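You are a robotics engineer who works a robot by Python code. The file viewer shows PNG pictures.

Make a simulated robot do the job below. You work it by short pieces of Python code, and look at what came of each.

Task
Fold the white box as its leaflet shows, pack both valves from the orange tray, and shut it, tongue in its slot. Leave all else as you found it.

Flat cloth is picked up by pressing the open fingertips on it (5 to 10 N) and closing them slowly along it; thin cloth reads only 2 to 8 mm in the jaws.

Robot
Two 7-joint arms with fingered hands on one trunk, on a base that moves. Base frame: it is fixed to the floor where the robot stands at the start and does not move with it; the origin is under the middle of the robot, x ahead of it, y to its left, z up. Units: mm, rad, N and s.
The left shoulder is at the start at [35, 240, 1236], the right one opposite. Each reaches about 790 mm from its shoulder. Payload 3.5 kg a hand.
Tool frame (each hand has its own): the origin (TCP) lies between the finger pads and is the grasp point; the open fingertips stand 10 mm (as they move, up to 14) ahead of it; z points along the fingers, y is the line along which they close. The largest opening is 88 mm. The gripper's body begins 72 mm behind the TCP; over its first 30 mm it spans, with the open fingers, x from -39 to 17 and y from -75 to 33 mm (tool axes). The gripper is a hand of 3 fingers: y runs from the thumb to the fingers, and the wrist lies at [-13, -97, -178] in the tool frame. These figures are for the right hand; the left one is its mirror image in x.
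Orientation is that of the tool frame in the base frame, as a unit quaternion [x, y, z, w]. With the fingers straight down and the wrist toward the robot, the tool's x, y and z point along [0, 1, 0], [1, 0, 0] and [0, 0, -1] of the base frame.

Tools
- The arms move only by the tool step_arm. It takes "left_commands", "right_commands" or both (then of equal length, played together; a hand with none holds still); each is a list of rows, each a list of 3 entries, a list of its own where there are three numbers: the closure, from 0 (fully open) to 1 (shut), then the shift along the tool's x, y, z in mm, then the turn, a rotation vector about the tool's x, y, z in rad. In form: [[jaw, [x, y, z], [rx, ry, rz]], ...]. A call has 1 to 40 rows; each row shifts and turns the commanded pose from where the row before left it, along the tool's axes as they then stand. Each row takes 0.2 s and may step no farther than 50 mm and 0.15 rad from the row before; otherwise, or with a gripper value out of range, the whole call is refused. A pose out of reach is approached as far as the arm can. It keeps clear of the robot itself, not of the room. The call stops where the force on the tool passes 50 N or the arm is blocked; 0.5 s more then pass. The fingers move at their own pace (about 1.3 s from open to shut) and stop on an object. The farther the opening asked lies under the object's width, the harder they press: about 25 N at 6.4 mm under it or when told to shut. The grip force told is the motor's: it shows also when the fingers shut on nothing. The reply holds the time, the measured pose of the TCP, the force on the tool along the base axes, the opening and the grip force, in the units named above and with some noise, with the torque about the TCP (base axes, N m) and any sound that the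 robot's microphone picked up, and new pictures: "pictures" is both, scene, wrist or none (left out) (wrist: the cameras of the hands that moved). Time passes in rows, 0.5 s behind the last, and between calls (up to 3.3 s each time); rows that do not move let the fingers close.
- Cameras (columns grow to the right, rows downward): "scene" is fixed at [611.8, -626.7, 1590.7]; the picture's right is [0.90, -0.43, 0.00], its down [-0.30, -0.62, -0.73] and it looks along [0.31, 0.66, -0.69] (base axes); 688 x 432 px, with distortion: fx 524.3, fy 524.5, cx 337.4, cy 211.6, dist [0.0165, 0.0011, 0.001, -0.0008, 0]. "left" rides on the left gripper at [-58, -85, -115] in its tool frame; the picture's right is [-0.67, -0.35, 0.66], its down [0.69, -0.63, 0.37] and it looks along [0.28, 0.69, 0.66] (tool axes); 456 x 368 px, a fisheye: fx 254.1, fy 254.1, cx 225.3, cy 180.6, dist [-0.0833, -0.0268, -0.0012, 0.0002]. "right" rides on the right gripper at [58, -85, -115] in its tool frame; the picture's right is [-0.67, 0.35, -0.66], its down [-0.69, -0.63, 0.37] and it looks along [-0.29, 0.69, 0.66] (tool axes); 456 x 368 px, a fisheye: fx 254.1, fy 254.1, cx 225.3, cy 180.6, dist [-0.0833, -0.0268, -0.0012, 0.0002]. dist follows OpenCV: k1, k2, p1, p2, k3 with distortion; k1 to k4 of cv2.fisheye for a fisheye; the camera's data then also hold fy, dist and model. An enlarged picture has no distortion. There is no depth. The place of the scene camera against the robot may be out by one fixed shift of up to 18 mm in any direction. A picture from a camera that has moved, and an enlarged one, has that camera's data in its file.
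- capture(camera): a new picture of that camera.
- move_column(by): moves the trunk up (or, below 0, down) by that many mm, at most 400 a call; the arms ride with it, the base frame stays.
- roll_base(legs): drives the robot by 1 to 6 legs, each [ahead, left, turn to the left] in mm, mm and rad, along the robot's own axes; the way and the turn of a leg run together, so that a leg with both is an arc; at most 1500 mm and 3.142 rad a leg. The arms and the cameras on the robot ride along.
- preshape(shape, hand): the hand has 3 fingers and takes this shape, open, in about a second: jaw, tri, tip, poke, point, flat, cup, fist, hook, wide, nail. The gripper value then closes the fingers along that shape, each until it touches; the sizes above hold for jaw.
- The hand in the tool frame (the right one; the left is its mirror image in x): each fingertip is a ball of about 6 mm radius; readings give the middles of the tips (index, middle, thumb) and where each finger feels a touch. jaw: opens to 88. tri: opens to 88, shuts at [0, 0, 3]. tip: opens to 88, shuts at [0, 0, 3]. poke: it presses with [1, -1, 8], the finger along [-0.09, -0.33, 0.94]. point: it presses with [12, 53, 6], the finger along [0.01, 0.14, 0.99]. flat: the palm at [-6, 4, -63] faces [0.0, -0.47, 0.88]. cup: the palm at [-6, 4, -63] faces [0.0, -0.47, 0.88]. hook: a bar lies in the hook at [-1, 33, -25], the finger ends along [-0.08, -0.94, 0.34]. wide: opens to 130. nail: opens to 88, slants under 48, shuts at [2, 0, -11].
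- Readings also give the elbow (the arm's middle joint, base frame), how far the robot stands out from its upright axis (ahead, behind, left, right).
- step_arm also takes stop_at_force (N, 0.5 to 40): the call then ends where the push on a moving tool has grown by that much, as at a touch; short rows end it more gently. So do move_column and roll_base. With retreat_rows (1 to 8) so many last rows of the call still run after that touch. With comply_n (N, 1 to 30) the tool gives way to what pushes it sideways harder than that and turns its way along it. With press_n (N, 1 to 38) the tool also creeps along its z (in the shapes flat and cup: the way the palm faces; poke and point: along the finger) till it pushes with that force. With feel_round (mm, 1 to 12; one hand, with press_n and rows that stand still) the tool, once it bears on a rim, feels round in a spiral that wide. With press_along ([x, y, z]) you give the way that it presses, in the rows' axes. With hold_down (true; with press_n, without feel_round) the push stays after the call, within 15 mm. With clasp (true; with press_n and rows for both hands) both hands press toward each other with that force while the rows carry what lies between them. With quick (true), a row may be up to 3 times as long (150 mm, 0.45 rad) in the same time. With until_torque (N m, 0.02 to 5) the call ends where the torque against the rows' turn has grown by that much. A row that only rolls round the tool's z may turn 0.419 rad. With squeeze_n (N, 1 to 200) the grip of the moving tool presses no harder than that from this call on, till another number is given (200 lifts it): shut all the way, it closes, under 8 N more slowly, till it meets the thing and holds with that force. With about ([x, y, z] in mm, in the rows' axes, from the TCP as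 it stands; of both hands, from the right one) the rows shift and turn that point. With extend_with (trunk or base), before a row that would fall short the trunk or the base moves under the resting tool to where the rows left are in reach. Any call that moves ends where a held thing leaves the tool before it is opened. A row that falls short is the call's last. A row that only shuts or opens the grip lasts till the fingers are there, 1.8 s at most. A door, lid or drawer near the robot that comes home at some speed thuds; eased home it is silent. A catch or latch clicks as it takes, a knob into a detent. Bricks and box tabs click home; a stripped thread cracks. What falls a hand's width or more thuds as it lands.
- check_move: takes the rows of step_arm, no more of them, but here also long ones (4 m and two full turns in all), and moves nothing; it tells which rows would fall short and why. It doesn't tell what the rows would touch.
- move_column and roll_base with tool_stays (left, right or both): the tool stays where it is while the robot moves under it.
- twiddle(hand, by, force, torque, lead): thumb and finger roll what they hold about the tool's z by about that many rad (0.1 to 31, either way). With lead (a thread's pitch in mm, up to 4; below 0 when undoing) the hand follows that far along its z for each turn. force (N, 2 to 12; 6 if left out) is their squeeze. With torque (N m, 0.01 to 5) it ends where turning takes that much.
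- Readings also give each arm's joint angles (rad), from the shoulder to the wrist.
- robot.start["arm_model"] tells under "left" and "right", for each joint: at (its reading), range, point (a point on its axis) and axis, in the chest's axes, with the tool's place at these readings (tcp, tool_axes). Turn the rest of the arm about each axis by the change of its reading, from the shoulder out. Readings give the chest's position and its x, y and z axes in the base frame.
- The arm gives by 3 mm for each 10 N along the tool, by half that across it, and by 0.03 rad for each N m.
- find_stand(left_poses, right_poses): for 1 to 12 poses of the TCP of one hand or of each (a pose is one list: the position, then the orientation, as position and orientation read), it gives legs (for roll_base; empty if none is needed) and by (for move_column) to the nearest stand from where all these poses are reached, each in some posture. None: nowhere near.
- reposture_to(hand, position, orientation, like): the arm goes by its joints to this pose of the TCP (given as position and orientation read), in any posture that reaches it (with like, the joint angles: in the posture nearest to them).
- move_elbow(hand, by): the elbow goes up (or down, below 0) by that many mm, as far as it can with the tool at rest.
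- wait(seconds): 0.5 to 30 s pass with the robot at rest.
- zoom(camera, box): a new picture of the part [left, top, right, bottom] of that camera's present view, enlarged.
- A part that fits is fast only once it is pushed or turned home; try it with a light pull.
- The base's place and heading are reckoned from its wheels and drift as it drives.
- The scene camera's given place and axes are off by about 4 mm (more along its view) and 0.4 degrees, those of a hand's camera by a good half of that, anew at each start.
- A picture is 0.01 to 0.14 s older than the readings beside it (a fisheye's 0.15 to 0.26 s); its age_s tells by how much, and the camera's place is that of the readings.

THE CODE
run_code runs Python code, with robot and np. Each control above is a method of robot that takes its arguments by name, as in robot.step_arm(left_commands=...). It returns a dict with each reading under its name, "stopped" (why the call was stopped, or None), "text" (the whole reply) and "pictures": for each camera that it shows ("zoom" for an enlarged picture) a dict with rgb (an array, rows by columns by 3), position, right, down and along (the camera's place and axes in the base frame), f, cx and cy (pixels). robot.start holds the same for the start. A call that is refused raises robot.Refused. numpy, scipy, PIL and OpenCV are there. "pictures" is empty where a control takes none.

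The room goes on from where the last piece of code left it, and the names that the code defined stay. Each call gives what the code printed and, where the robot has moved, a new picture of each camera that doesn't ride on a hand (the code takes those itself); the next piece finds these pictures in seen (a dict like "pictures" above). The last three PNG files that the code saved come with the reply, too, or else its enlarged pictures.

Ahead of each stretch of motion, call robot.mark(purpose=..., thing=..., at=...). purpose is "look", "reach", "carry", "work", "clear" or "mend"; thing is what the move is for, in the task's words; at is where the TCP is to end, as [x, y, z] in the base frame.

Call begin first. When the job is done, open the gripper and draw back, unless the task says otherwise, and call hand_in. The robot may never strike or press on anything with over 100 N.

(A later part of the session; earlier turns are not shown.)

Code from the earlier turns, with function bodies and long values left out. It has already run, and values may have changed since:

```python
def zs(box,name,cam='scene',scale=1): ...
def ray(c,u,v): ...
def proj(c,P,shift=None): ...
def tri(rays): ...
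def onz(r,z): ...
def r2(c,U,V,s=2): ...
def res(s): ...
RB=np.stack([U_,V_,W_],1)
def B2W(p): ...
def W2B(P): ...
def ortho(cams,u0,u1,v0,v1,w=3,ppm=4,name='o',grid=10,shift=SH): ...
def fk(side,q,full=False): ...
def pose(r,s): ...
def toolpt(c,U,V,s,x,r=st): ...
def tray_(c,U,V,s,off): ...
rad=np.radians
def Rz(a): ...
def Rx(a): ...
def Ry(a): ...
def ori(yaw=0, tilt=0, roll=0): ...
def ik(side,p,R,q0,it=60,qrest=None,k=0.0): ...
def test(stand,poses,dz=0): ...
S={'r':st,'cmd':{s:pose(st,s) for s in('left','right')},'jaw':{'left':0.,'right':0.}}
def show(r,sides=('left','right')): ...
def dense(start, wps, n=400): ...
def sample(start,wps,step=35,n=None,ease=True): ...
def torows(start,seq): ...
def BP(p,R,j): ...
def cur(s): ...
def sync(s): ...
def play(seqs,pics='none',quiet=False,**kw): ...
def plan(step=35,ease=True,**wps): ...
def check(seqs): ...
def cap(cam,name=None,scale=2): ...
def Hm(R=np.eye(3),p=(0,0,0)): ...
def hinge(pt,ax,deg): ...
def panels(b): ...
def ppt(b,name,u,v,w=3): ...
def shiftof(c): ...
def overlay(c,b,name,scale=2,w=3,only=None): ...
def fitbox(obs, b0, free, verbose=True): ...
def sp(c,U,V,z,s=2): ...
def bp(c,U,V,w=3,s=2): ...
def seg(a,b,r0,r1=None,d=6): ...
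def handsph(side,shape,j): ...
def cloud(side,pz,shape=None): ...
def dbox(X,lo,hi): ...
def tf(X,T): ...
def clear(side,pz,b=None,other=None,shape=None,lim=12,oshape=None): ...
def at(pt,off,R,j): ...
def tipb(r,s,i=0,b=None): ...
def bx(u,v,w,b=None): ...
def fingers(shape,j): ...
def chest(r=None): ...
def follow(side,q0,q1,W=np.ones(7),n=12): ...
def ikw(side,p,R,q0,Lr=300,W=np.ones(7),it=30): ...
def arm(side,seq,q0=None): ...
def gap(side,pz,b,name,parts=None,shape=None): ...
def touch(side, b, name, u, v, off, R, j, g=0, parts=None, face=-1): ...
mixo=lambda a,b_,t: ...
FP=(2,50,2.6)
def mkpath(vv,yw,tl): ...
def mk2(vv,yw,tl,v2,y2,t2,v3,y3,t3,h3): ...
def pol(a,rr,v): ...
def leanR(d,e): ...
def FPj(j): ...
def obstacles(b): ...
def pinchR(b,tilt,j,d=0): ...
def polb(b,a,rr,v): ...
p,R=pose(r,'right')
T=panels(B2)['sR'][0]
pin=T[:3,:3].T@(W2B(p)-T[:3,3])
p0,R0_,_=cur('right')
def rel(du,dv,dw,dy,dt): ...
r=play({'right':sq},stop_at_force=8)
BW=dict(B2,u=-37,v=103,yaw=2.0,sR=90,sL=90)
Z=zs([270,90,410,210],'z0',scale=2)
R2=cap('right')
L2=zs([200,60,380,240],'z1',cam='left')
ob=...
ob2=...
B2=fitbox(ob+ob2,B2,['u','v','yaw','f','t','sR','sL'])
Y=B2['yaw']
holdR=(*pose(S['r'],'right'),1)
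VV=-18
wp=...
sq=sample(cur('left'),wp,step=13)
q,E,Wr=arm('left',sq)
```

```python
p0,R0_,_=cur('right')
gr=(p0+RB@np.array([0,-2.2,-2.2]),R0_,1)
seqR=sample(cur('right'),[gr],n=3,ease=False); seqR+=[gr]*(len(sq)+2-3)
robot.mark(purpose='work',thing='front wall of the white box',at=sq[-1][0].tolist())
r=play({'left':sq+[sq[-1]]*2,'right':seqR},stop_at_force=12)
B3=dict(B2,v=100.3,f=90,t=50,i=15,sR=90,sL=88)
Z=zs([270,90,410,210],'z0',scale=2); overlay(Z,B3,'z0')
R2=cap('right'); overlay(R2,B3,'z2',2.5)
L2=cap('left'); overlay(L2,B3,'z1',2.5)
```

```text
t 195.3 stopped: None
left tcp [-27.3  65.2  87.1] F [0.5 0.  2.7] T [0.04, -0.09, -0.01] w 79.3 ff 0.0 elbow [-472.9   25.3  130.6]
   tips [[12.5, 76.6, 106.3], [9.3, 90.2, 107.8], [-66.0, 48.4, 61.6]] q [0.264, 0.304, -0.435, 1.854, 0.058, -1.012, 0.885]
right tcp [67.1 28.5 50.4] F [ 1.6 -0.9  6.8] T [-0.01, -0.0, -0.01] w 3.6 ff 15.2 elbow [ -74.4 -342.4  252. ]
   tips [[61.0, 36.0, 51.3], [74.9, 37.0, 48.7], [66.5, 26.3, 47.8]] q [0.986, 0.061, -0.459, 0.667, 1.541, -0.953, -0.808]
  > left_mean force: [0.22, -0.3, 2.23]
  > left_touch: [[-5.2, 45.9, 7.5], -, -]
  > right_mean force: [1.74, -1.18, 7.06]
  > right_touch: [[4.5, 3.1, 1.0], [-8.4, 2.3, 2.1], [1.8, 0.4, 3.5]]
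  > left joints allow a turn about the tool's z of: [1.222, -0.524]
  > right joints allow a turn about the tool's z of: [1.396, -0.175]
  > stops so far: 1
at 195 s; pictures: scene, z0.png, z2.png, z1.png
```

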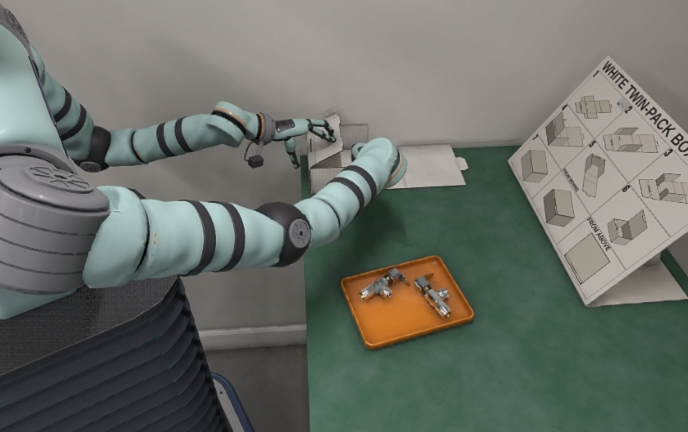

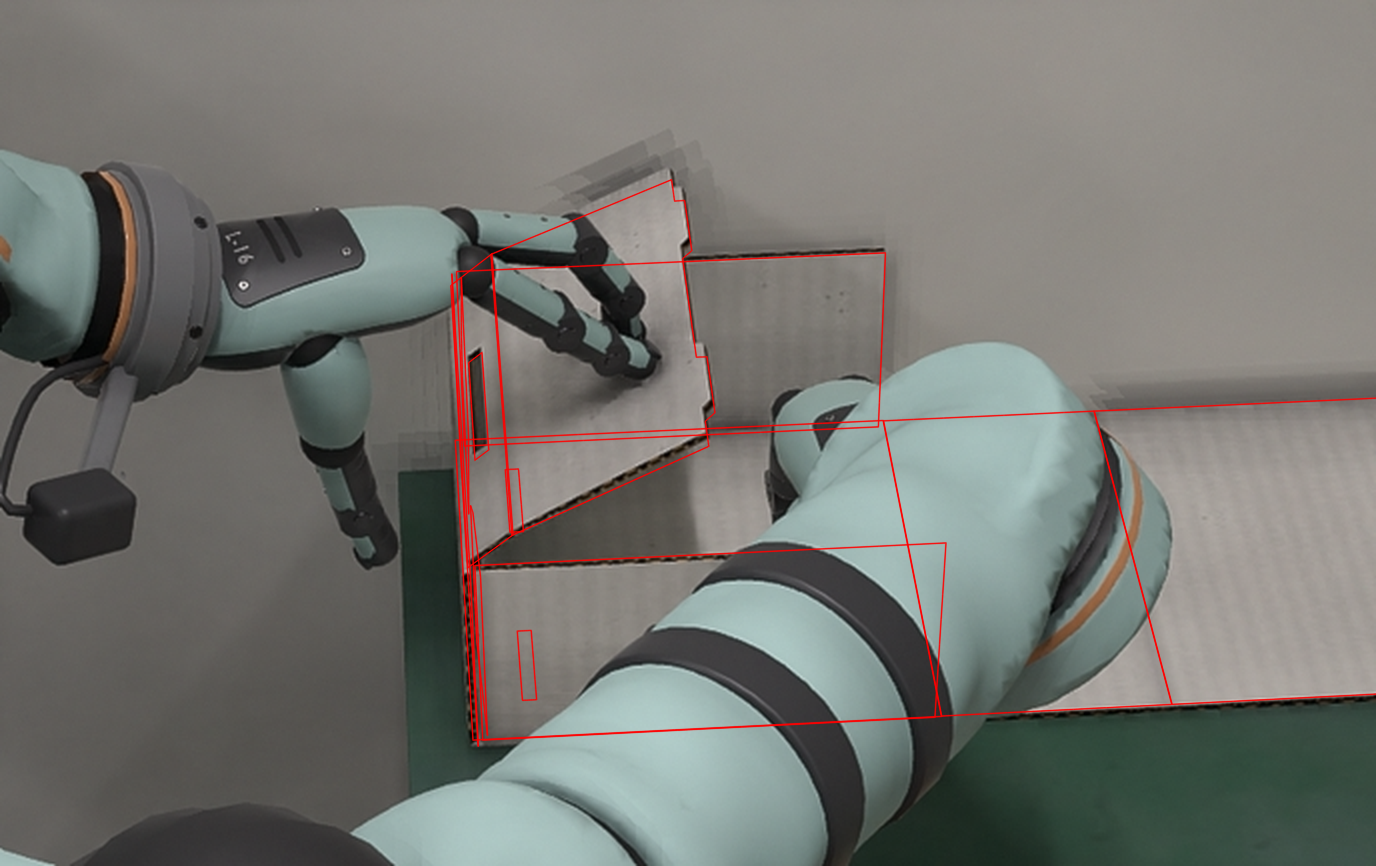

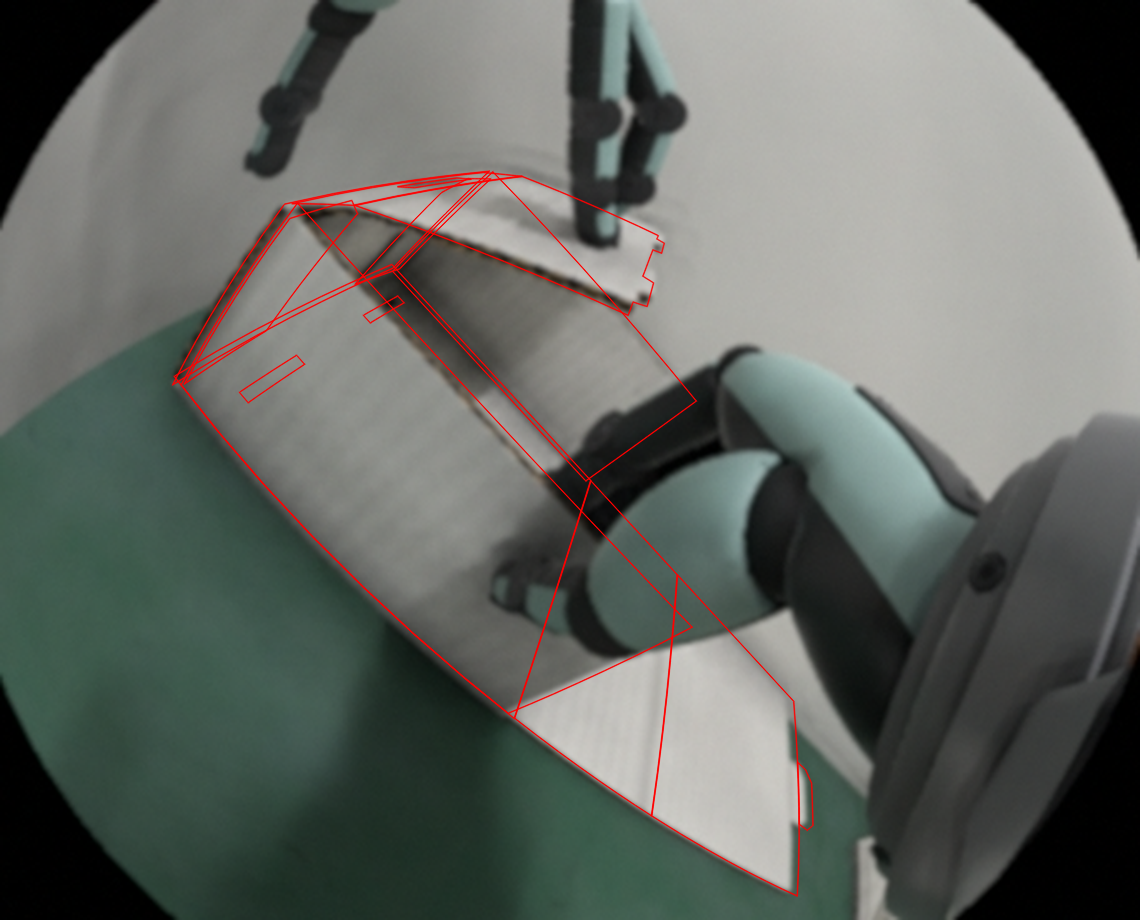

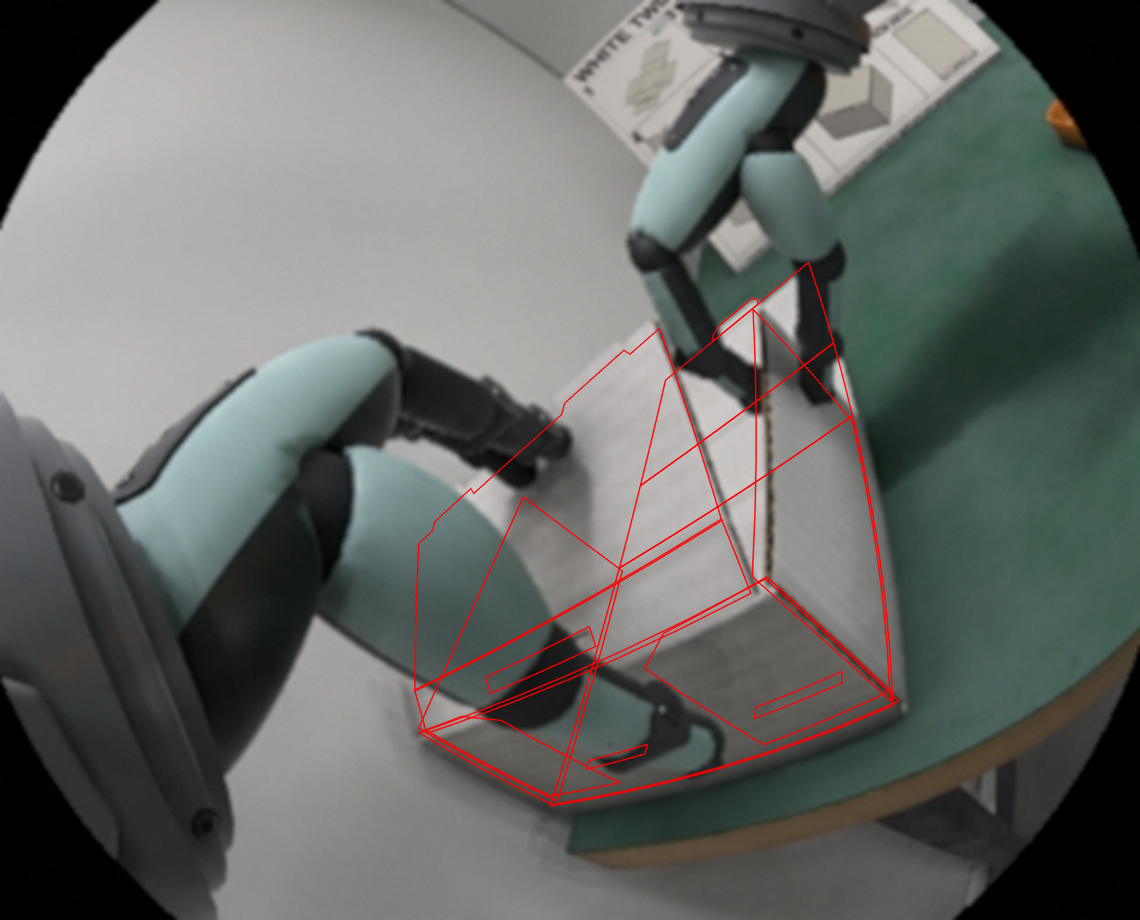

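```python
ob=[(Z,2,478,402,'t',-78.3,0,0),(Z,2,670,169,'i',-152,70.2,0),(Z,2,706,431,'i',-152,-70.2,0),(Z,2,474,745,'base',-3,-77.8,0),(Z,2,476,566,'sR',0,-144.8,1.5),(Z,2,884,250,'sL',139.7,144.8,1.5)]
B3=fitbox(ob,B3,['u','v','t','i','sR','sL'])
holdR=(*pose(S['r'],'right'),1)
print([round(gap('right',holdR,dict(B3,t=t_,i=i_),'i'),1) for t_,i_ in((60,18),(68,22),(80,12),(75,32),(80,42))])
def span(b,Fp,Tp,yw,vf):
    du=Fp[0]-Tp[0];dw=Fp[1]-Tp[1]; dh=du/np.cos(rad(yw)); L_=np.hypot(dh,dw); j=(100-L_)/88
    R=ori(b['yaw']+yw,np.degrees(np.arctan2(dw,dh)))
    return at(ppt(b,'base',Fp[0],vf,Fp[1]),(0,L_/2,2.4),R,j)
spec=[((58,84),(-14,57),18,-18,68,22),((54.4,57),(-11.5,47),14,-20,80,42),((40.5,43),(-11,42),10,-22,88,60)]
wp=[span(B3,a,b_,yw,vf) for a,b_,yw,vf,_,_ in spec]
for w_,s_ in zip(wp,spec): print(W2B(w_[0]),round(w_[2],2),clear('left',w_,dict(B3,t=s_[4],i=s_[5]),holdR,lim=6))
sq=sample(cur('left'),wp,step=8); q,E,Wr=arm('left',sq); print(E[:,1].round(0)); check({'left':sq})
```

```text
{'u': -39.31, 'v': 102.34, 'yaw': 2.14, 'sR': 89.11, 'sL': 89.71, 'eL': 88, 'eR': 88.08, 'f': 90, 't': 68.51, 'i': -8.6} res [0.6 0.6 0.8 0.1 0.  0.6]
[np.float64(8.1), np.float64(7.0), np.float64(7.0), np.float64(11.8), np.float64(22.2)]
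[-17.   73.2  72.8] 0.22 middle-i:1 index-i:1 thumb-f:3 thumb-eR:5 thumb-t:5 index-o.index:43
[-17.2  74.8  54.4] 0.36 middle-i:-1 thumb-f:-0 index-i:1 thumb-eR:1 thumb-t:3 index-o.index:44
[-23.6  76.4  44.9] 0.54 middle-i:-3 thumb-f:-1 index-i:-1 thumb-eR:0 thumb-t:4 index-o.index:49
left elbow max v 71 min w 137 end [-408.    70.9  176.3] wrist max v 68 end [-124.2   67.7  220.8] err 0 q [0.53, 0.38, -0.43, 1.57, 0.77, -1.39, 0.69]
[26. 27. 29. 32. 35. 38. 41. 43. 45. 48. 50. 52. 54. 56. 58. 60. 61. 63. 65. 67. 68. 70. 70. 71. 71.]
every row is in reach
left fingertips at the last pose, as now bent (base frame): [[1016.0, 218.0, 863.0], [1020.0, 232.0, 863.0], [923.0, 241.0, 863.0]]
at 195 s; pictures: scene
```

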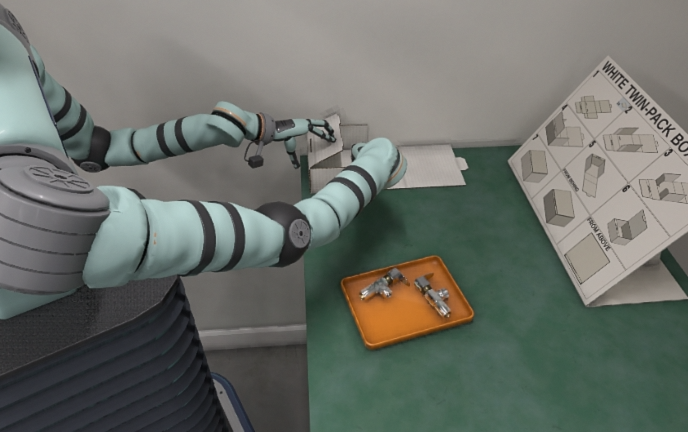

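```python
B3.update(v=101,t=52,i=12)
sq=sample(cur('left'),wp[:2],step=8)
robot.mark(purpose='work',thing='inner wall of the white box',at=sq[-1][0].tolist())
r=play({'left':sq+[sq[-1]]*2},stop_at_force=10)
B4=dict(B3,t=80,i=42)
Z=zs([280,100,390,200],'z0',scale=2); overlay(Z,B4,'z0')
R2=zs([50,20,290,240],'z2',cam='right'); overlay(R2,B4,'z2',2.5)
L2=cap('left'); overlay(L2,B4,'z1',2.5)
```

```text
t 199.7 stopped: None
left tcp [-18.3  74.8  54.8] F [1.3 0.9 1.6] T [0.06, -0.12, 0.04] w 57.0 ff 0.0 elbow [-420.8   63.3  163.2]
   tips [[16.5, 79.4, 57.1], [13.6, 92.6, 57.4], [-51.1, 65.8, 47.4]] q [0.471, 0.365, -0.435, 1.662, 0.585, -1.306, 0.771]
  > left_mean force: [1.89, 0.61, 2.34]
  > left_touch: [-, [12.8, 35.4, 9.5], -]
  > right_mean force: [0.64, -1.75, 7.15]
  > right_touch: [[4.7, 4.1, 1.1], [-8.3, 2.8, 2.1], [1.3, 0.4, 2.4]]
  > left joints allow a turn about the tool's z of: [2.269, -1.047]
  > stops so far: 1
at 200 s; pictures: scene, z0.png, z2.png, z1.png
```

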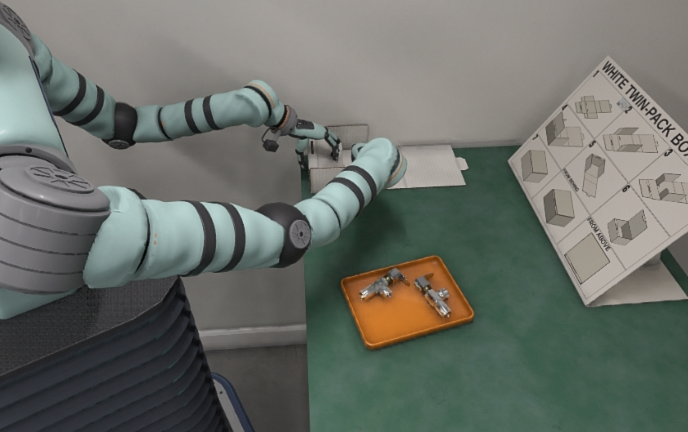

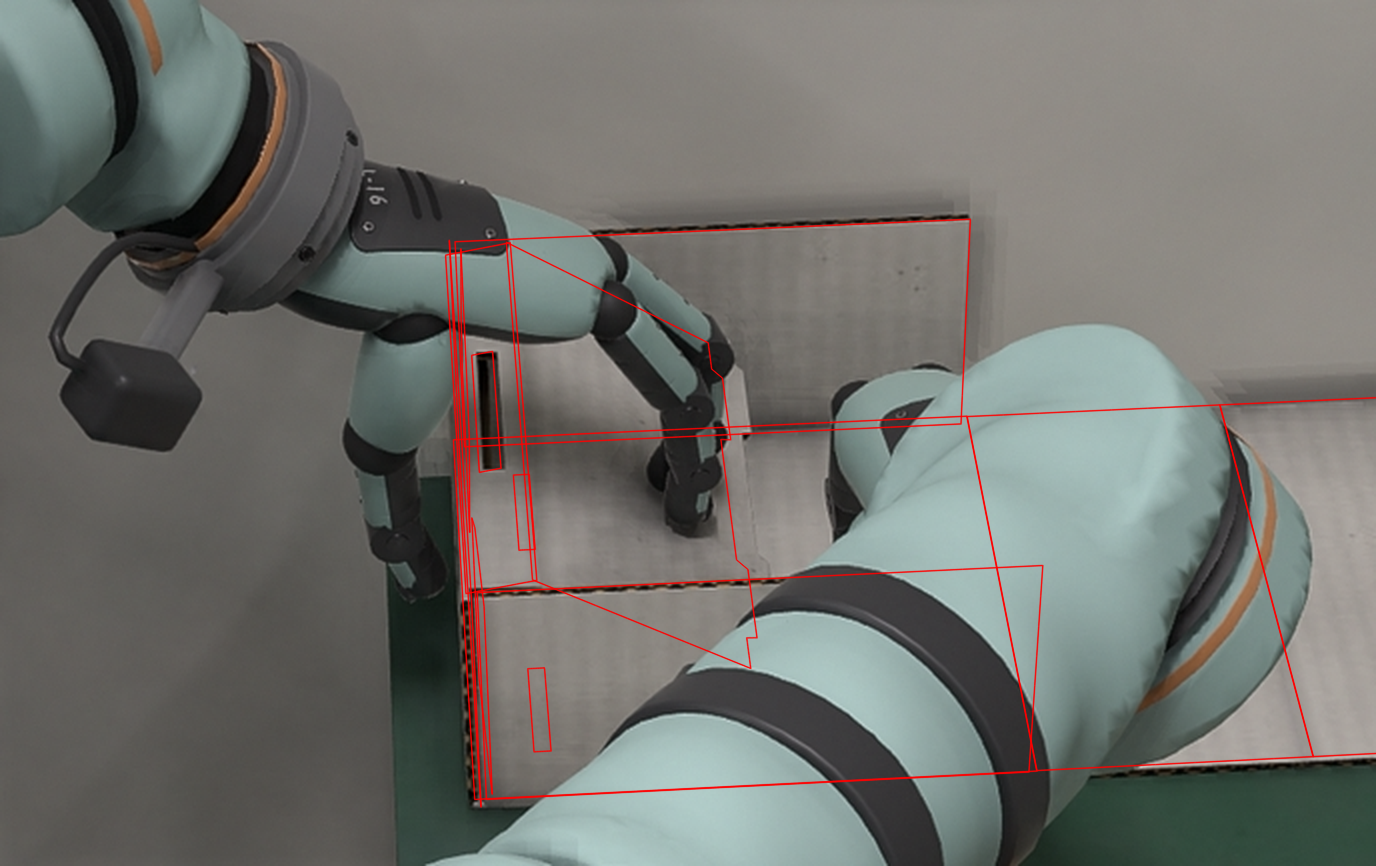

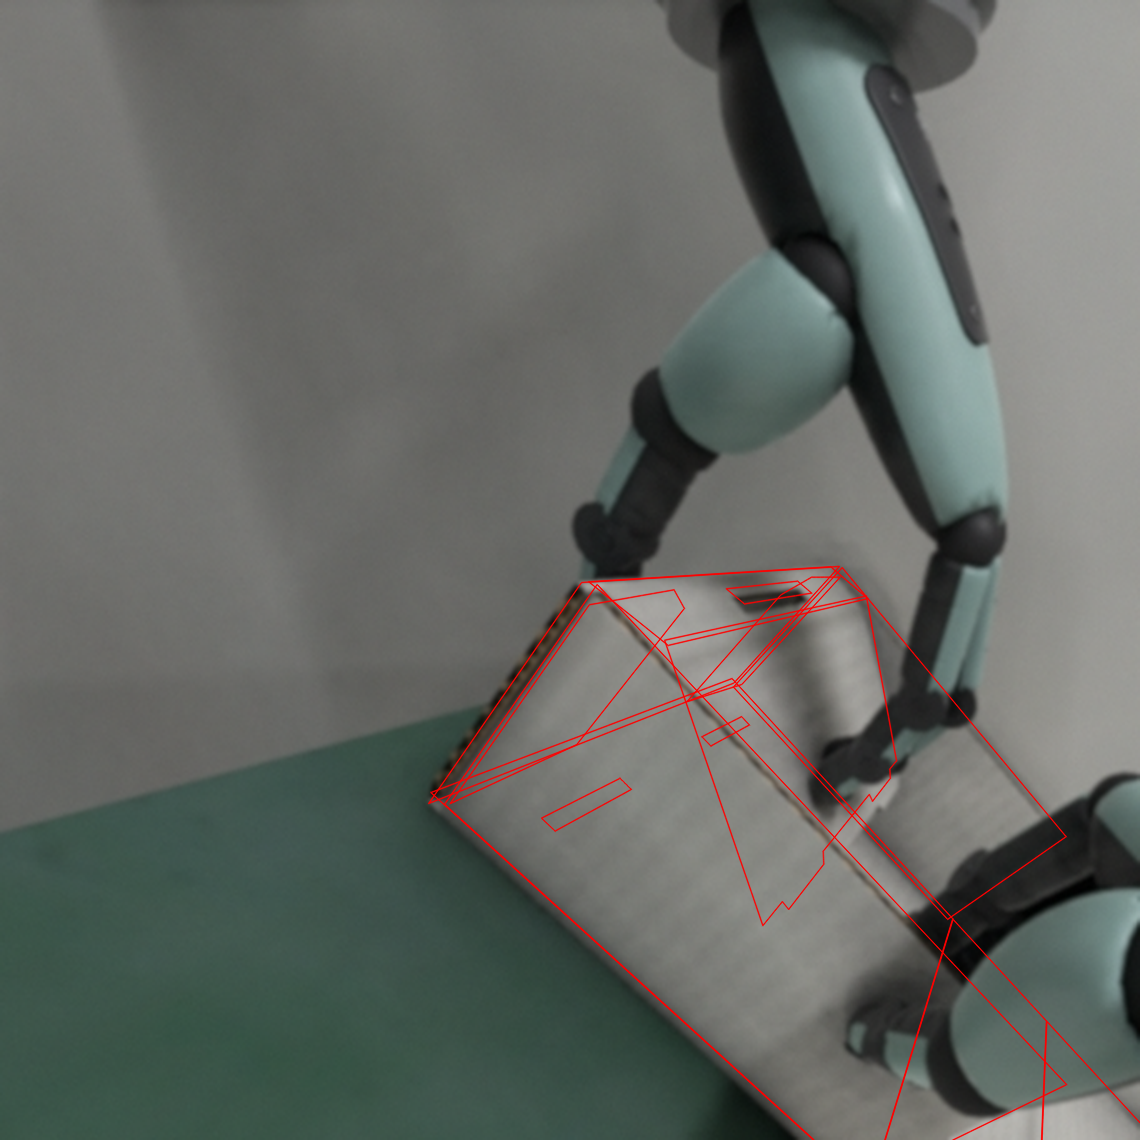

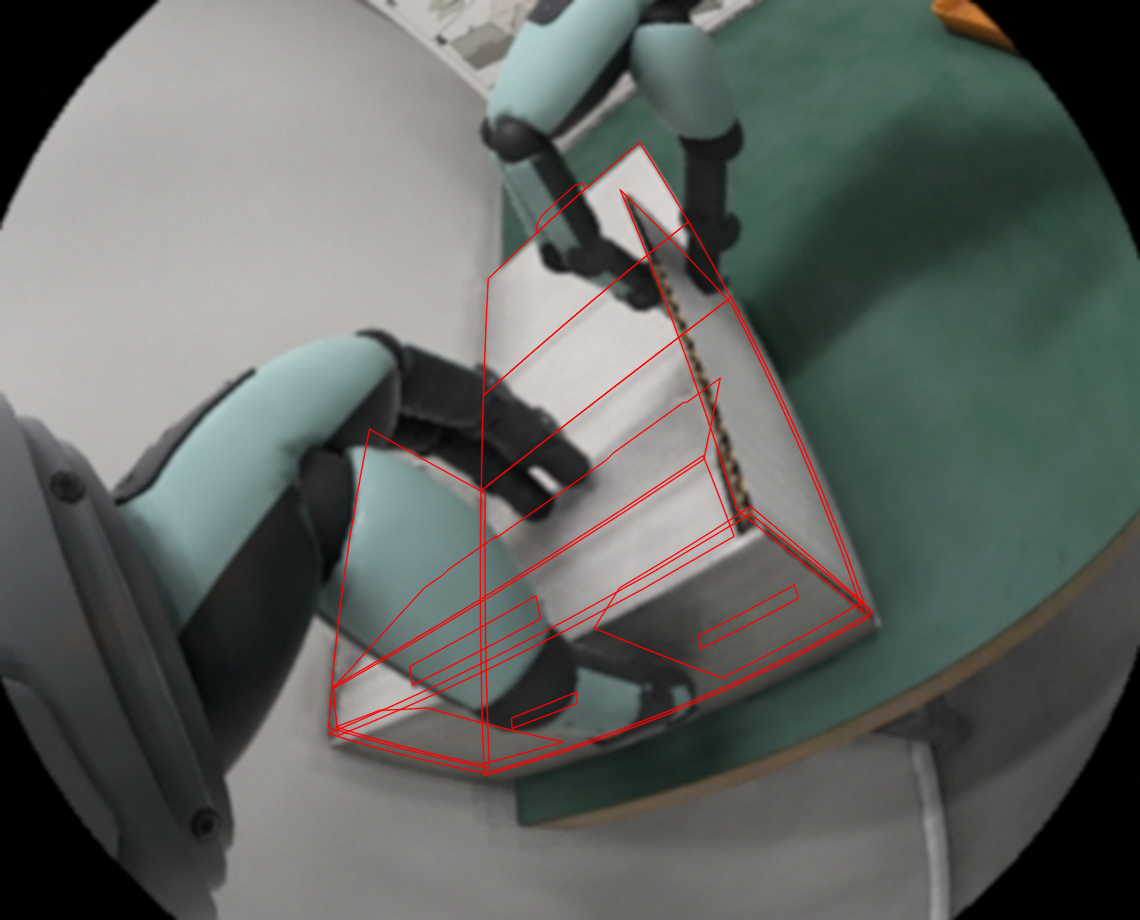

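```python
spec=[((41,44),(-11,42),11,-23),((29,41),(-10.8,41),9,-25),((22,39.5),(-10.3,40),7,-26)]
wp=[span(B3,a,b_,yw,vf) for a,b_,yw,vf in spec]
print([round(w_[2],2) for w_ in wp])
sq=sample(cur('left'),wp,n=12); q,E,Wr=arm('left',sq)
if E[:,1].max()<82:
    robot.mark(purpose='work',thing='inner wall of the white box, tabs into their slots',at=sq[-1][0].tolist())
    r=play({'left':sq+[sq[-1]]*3},stop_at_force=14,squeeze_n=14)
B4=dict(B3,t=90,i=90)
Z=zs([280,100,390,200],'z0',scale=2)
R2=zs([50,20,290,240],'z2',cam='right'); overlay(R2,B4,'z2',2.5)
L2=cap('left'); overlay(L2,B4,'z1',2.5)
```

```text
[np.float64(0.53), np.float64(0.68), np.float64(0.77)]
left elbow max v 77 min w 165 end [-411.    76.8  176.5] wrist max v 71 end [-127.3   70.8  221.4] err 0 q [0.53, 0.4, -0.44, 1.58, 0.84, -1.42, 0.65]
t 202.7 stopped: stopped in row 13 (left hand): the held thing left the tool; the commanded pose is now the measured one
left tcp [-31.5  73.1  42.7] F [4.2 1.6 1. ] T [-0.0, -0.02, -0.01] w 36.6 ff 5.1 elbow [-409.5   74.1  175.9]
   tips [[-6.6, 72.1, 39.7], [-7.0, 87.4, 38.2], [-51.1, 69.4, 42.2]] q [0.524, 0.4, -0.438, 1.604, 0.822, -1.435, 0.672]
  > left_touch: [[-4.9, 21.0, 5.1], [10.4, 23.3, 6.0], -]
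  > right_touch: [[5.2, 3.9, 0.8], [-8.6, 3.9, 1.6], [1.1, 0.5, 3.2]]
  > left joints allow a turn about the tool's z of: [1.92, -1.571]
  > stops so far: 1
  > stopped in row 13 (left hand): the held thing left the tool; the commanded pose is now the measured one
at 203 s; pictures: scene, z0.png, z2.png, z1.png
```

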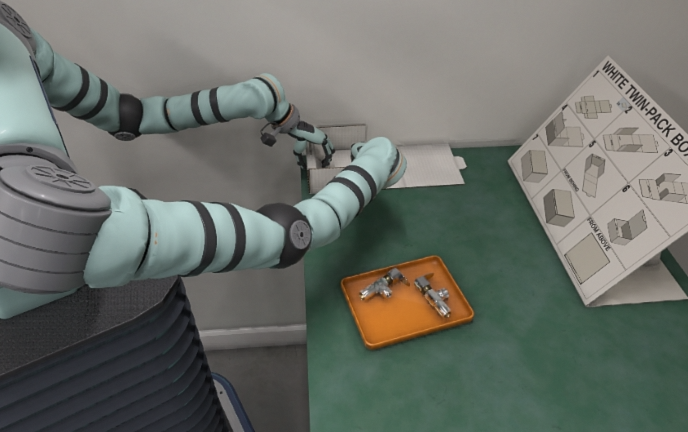

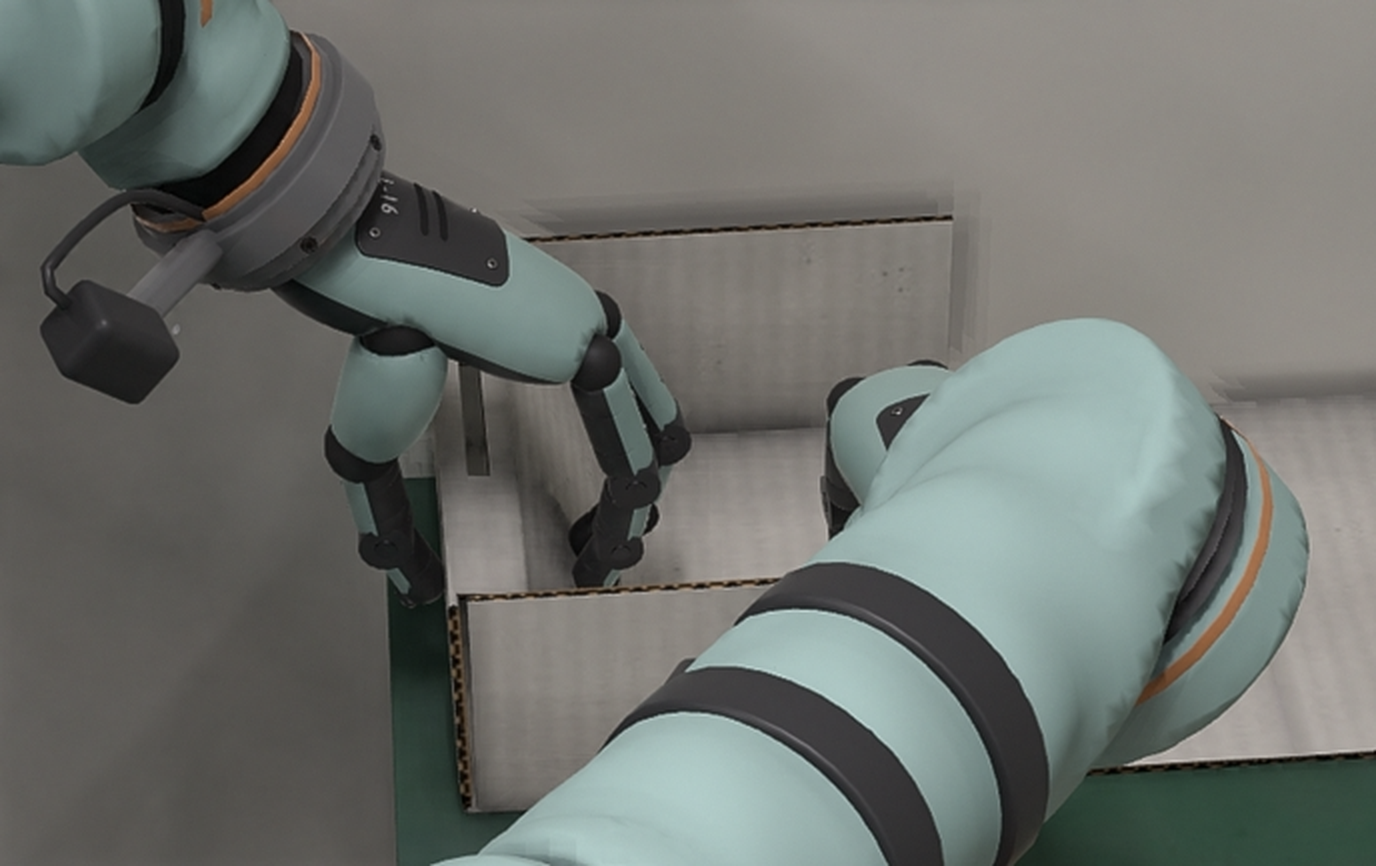

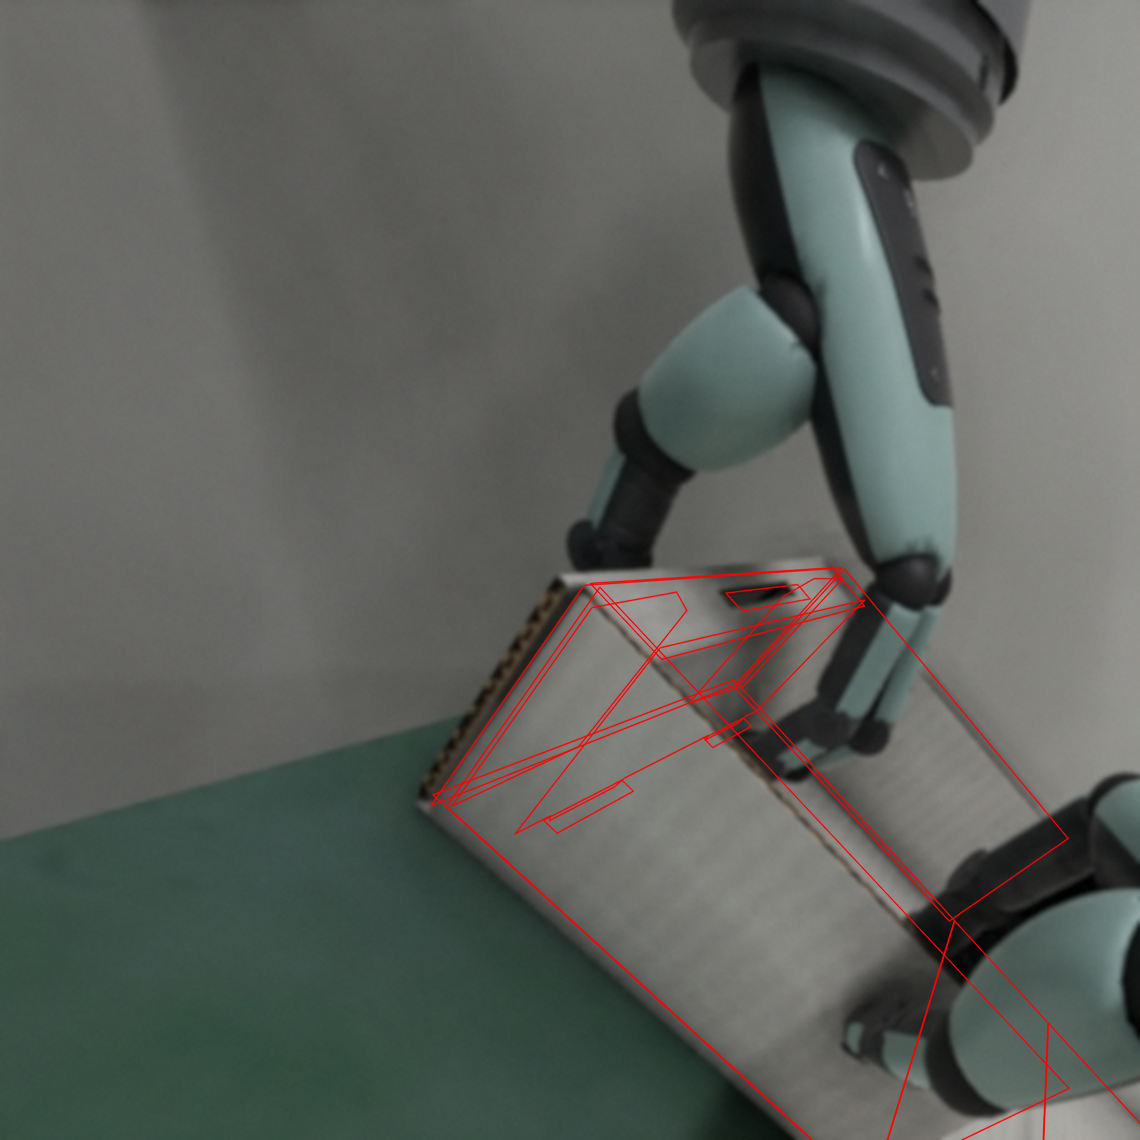

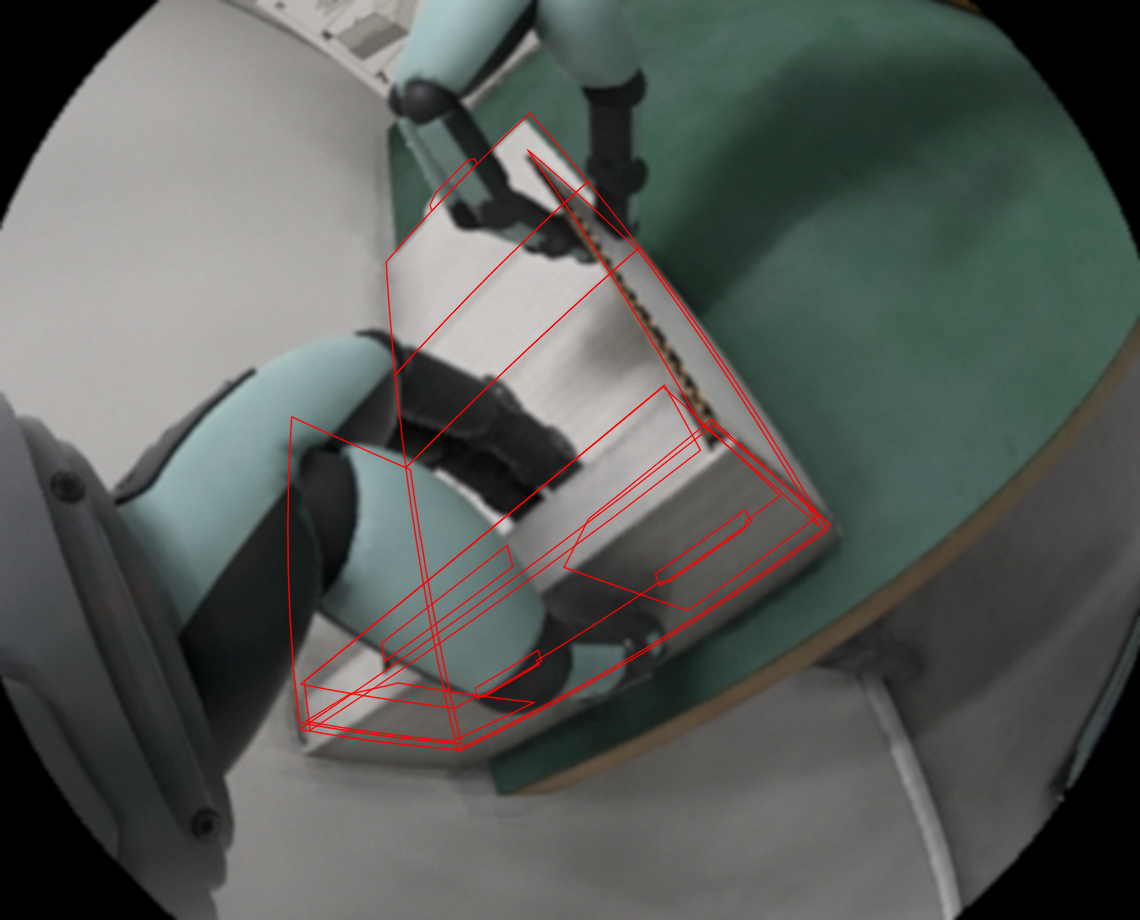

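```python
p0,R0_,_=cur('left')
sq=[(p0+RB@np.array([-0.2*k,0,-0.2*k]),R0_,j) for k,j in enumerate((0.64,0.68,0.72,0.76,0.8,0.83,0.85,0.85,0.85))]
robot.mark(purpose='work',thing='inner wall of the white box, tabs into their slots',at=sq[-1][0].tolist())
r=play({'left':sq},squeeze_n=16)
Z=zs([280,100,390,200],'z0',scale=2)
R2=zs([50,20,290,240],'z2',cam='right'); overlay(R2,B4,'z2',2.5)
L2=cap('left'); overlay(L2,B4,'z1',2.5)
```

```text
t 205.3 stopped: None
left tcp [-33.8  74.2  41.9] F [-0.8  1.1  0.5] T [-0.02, -0.02, 0.0] w 22.7 ff 16.1 elbow [-413.3   74.5  175.5]
   tips [[-18.2, 72.6, 40.4], [-18.5, 86.2, 37.8], [-44.5, 72.4, 41.3]] q [0.518, 0.403, -0.438, 1.609, 0.822, -1.433, 0.67]
  > left_touch: [[-4.0, 12.1, 1.7], [10.3, 13.6, 2.0], [-1.0, -8.2, 0.6]]
  > right_touch: [[5.4, 3.6, 0.8], [-10.2, 3.7, 2.0], [-0.3, 0.4, 2.6]]
  > left joints allow a turn about the tool's z of: [1.92, -1.396]
  > stops so far: 1
at 205 s; pictures: scene, z0.png, z2.png, z1.png
```

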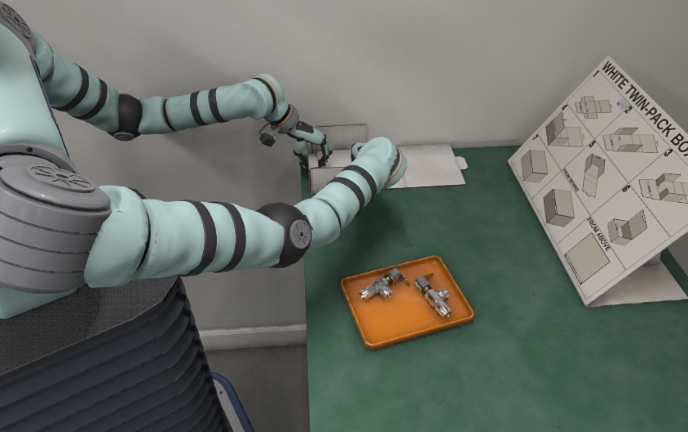

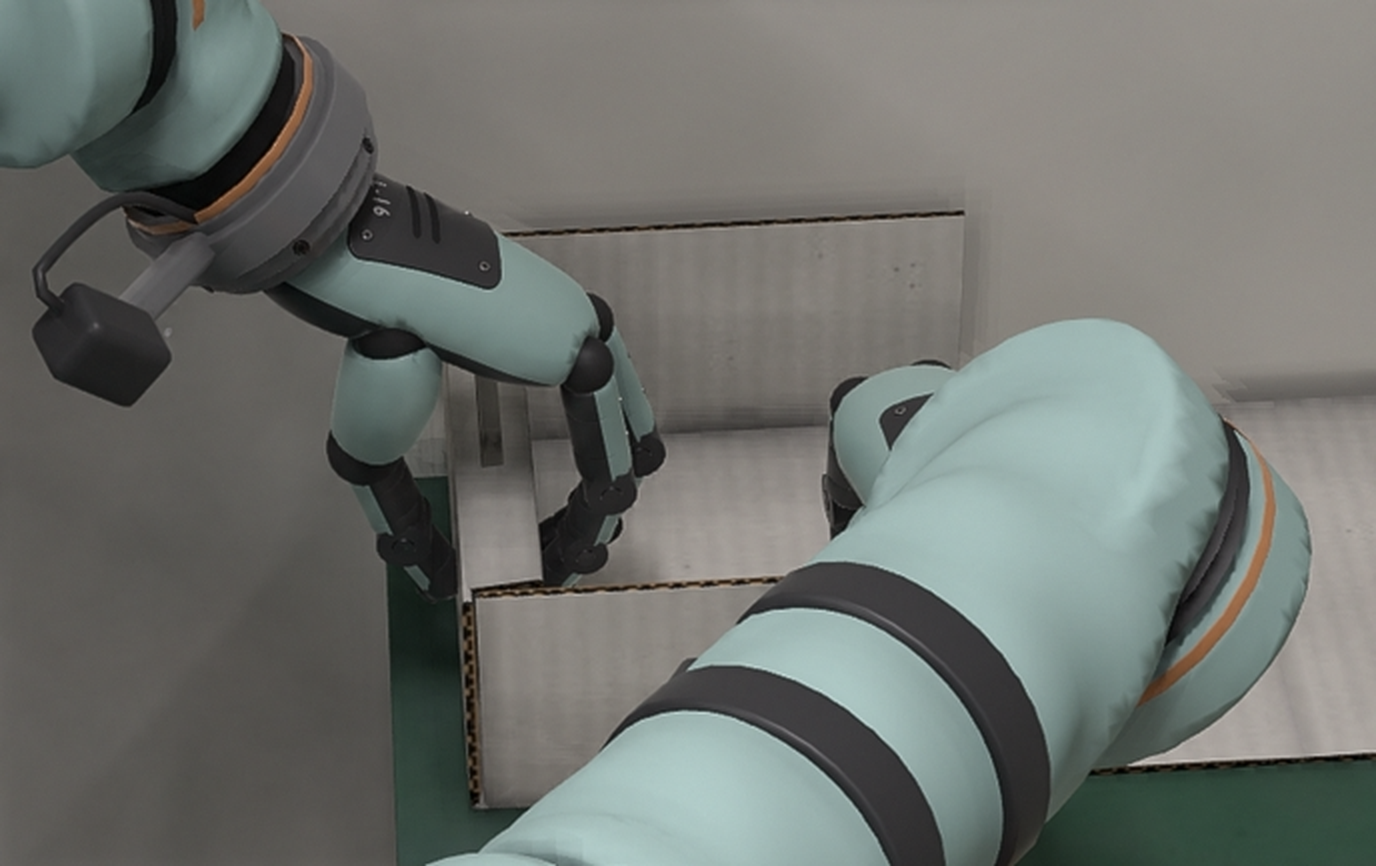

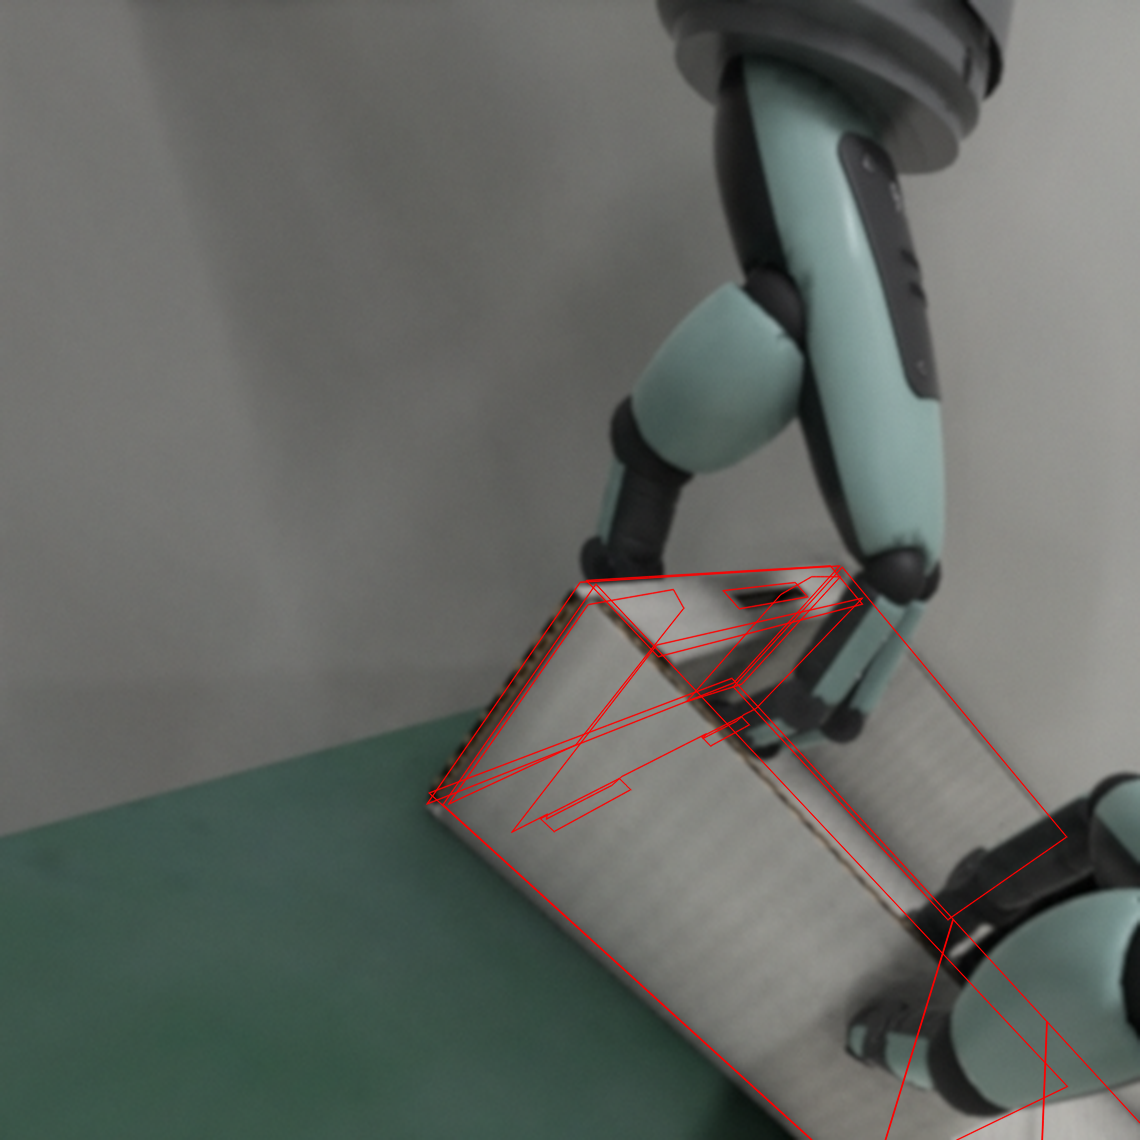

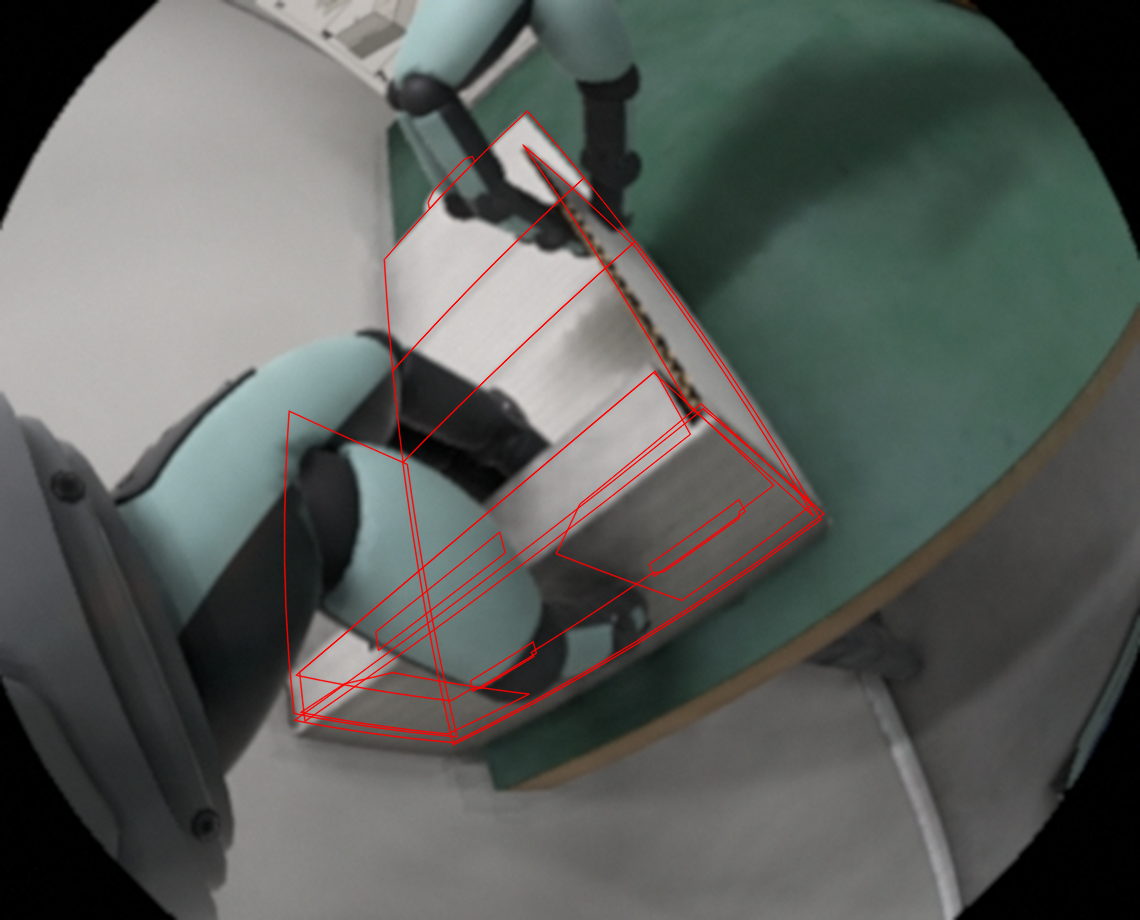

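```python
print(r['text'])
p0,R0_,_=cur('left'); th=np.array([0,-13,1.5]); thW=p0+R0_@th
sq=[]
for d in(0,0,1.5,3,4.5,6,6,6,6):
    Rn=R0_@Rx(d); sq.append((thW-Rn@th,Rn,0.85))
robot.mark(purpose='work',thing='top of the front wall, tabs into their slots',at=sq[-1][0].tolist())
r=play({'left':sq},press_n=9)
Z=zs([290,130,350,190],'z0',scale=2)
R2=zs([90,60,230,200],'z2',cam='right',scale=2.5)
```

```text
clock: 205.3
left_position: [961.4, 234.3, 861.9]
left_orientation: [0.785, 0.619, -0.003, -0.006]
left_force: [-0.3, 1.3, 0.5]
left_torque: [-0.03, -0.01, 0.0]
left_grip_width: 22.7
left_finger_force: 16.1
left_shape: jaw
left_fingertips: [[-4.3, 15.2, 1.3], [9.2, 17.2, 3.9], [0.0, -10.8, 0.7]]
left_touch: [[-4.0, 12.1, 1.7], [10.3, 13.6, 2.0], [-1.0, -8.2, 0.6]]
left_joint angles: [0.518, 0.403, -0.438, 1.609, 0.822, -1.433, 0.67]
left_elbow: [612.9, 384.3, 995.5]
right_position: [1035.9, 153.8, 870.8]
right_orientation: [0.147, 0.978, 0.147, 0.022]
right_force: [2.6, -1.7, 1.8]
right_torque: [-0.03, -0.02, 0.04]
right_grip_width: 3.5
right_finger_force: 14.8
right_shape: jaw
right_fingertips: [[5.1, 7.4, 2.2], [-9.8, 6.4, 2.6], [0.6, -3.5, 2.0]]
right_touch: [[5.4, 3.6, 0.8], [-10.2, 3.7, 2.0], [-0.3, 0.4, 2.6]]
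right_joint angles: [0.983, 0.065, -0.463, 0.681, 1.536, -0.956, -0.794]
right_elbow: [758.3, -133.1, 1067.7]
left joints allow a turn about the tool's z of: [1.92, -1.396]
trunk travel left (down, up): [-310.0, 144.0]
robot x, y, heading: [452.3, 33.9, 0.099]
stands out: [625.0, 265.0, 405.0, 305.0]
chest position: [440.6, 36.0, 1234.7]
chest axes: [[0.9931, 0.1013, -0.0595], [-0.1015, 0.9948, -0.0007], [0.0591, 0.0067, 0.9982]]
stops so far: 1
t 207.3 stopped: None
left tcp [-34.1  73.7  40.4] F [-2.   1.6  6.8] T [0.04, -0.08, 0.0] w 21.3 ff 15.6 elbow [-394.7   77.   183.6]
   tips [[-20.0, 70.9, 36.7], [-20.0, 85.3, 36.4], [-47.2, 71.7, 40.7]] q [0.578, 0.382, -0.436, 1.536, 0.902, -1.546, 0.698]
  > left_mean force: [-0.61, 2.73, 8.6]
  > left_touch: [[-4.4, 10.5, 3.3], [10.3, 12.8, 2.6], [-0.1, -9.4, 1.8]]
  > right_mean force: [1.26, -2.12, 1.42]
  > right_touch: [[5.1, 3.5, 1.1], [-10.1, 2.8, 2.4], [0.6, 0.4, 2.7]]
  > left joints allow a turn about the tool's z of: [1.571, -2.094]
  > heard: click, click
  > stops so far: 1
at 207 s; pictures: scene, z0.png, z2.png
```

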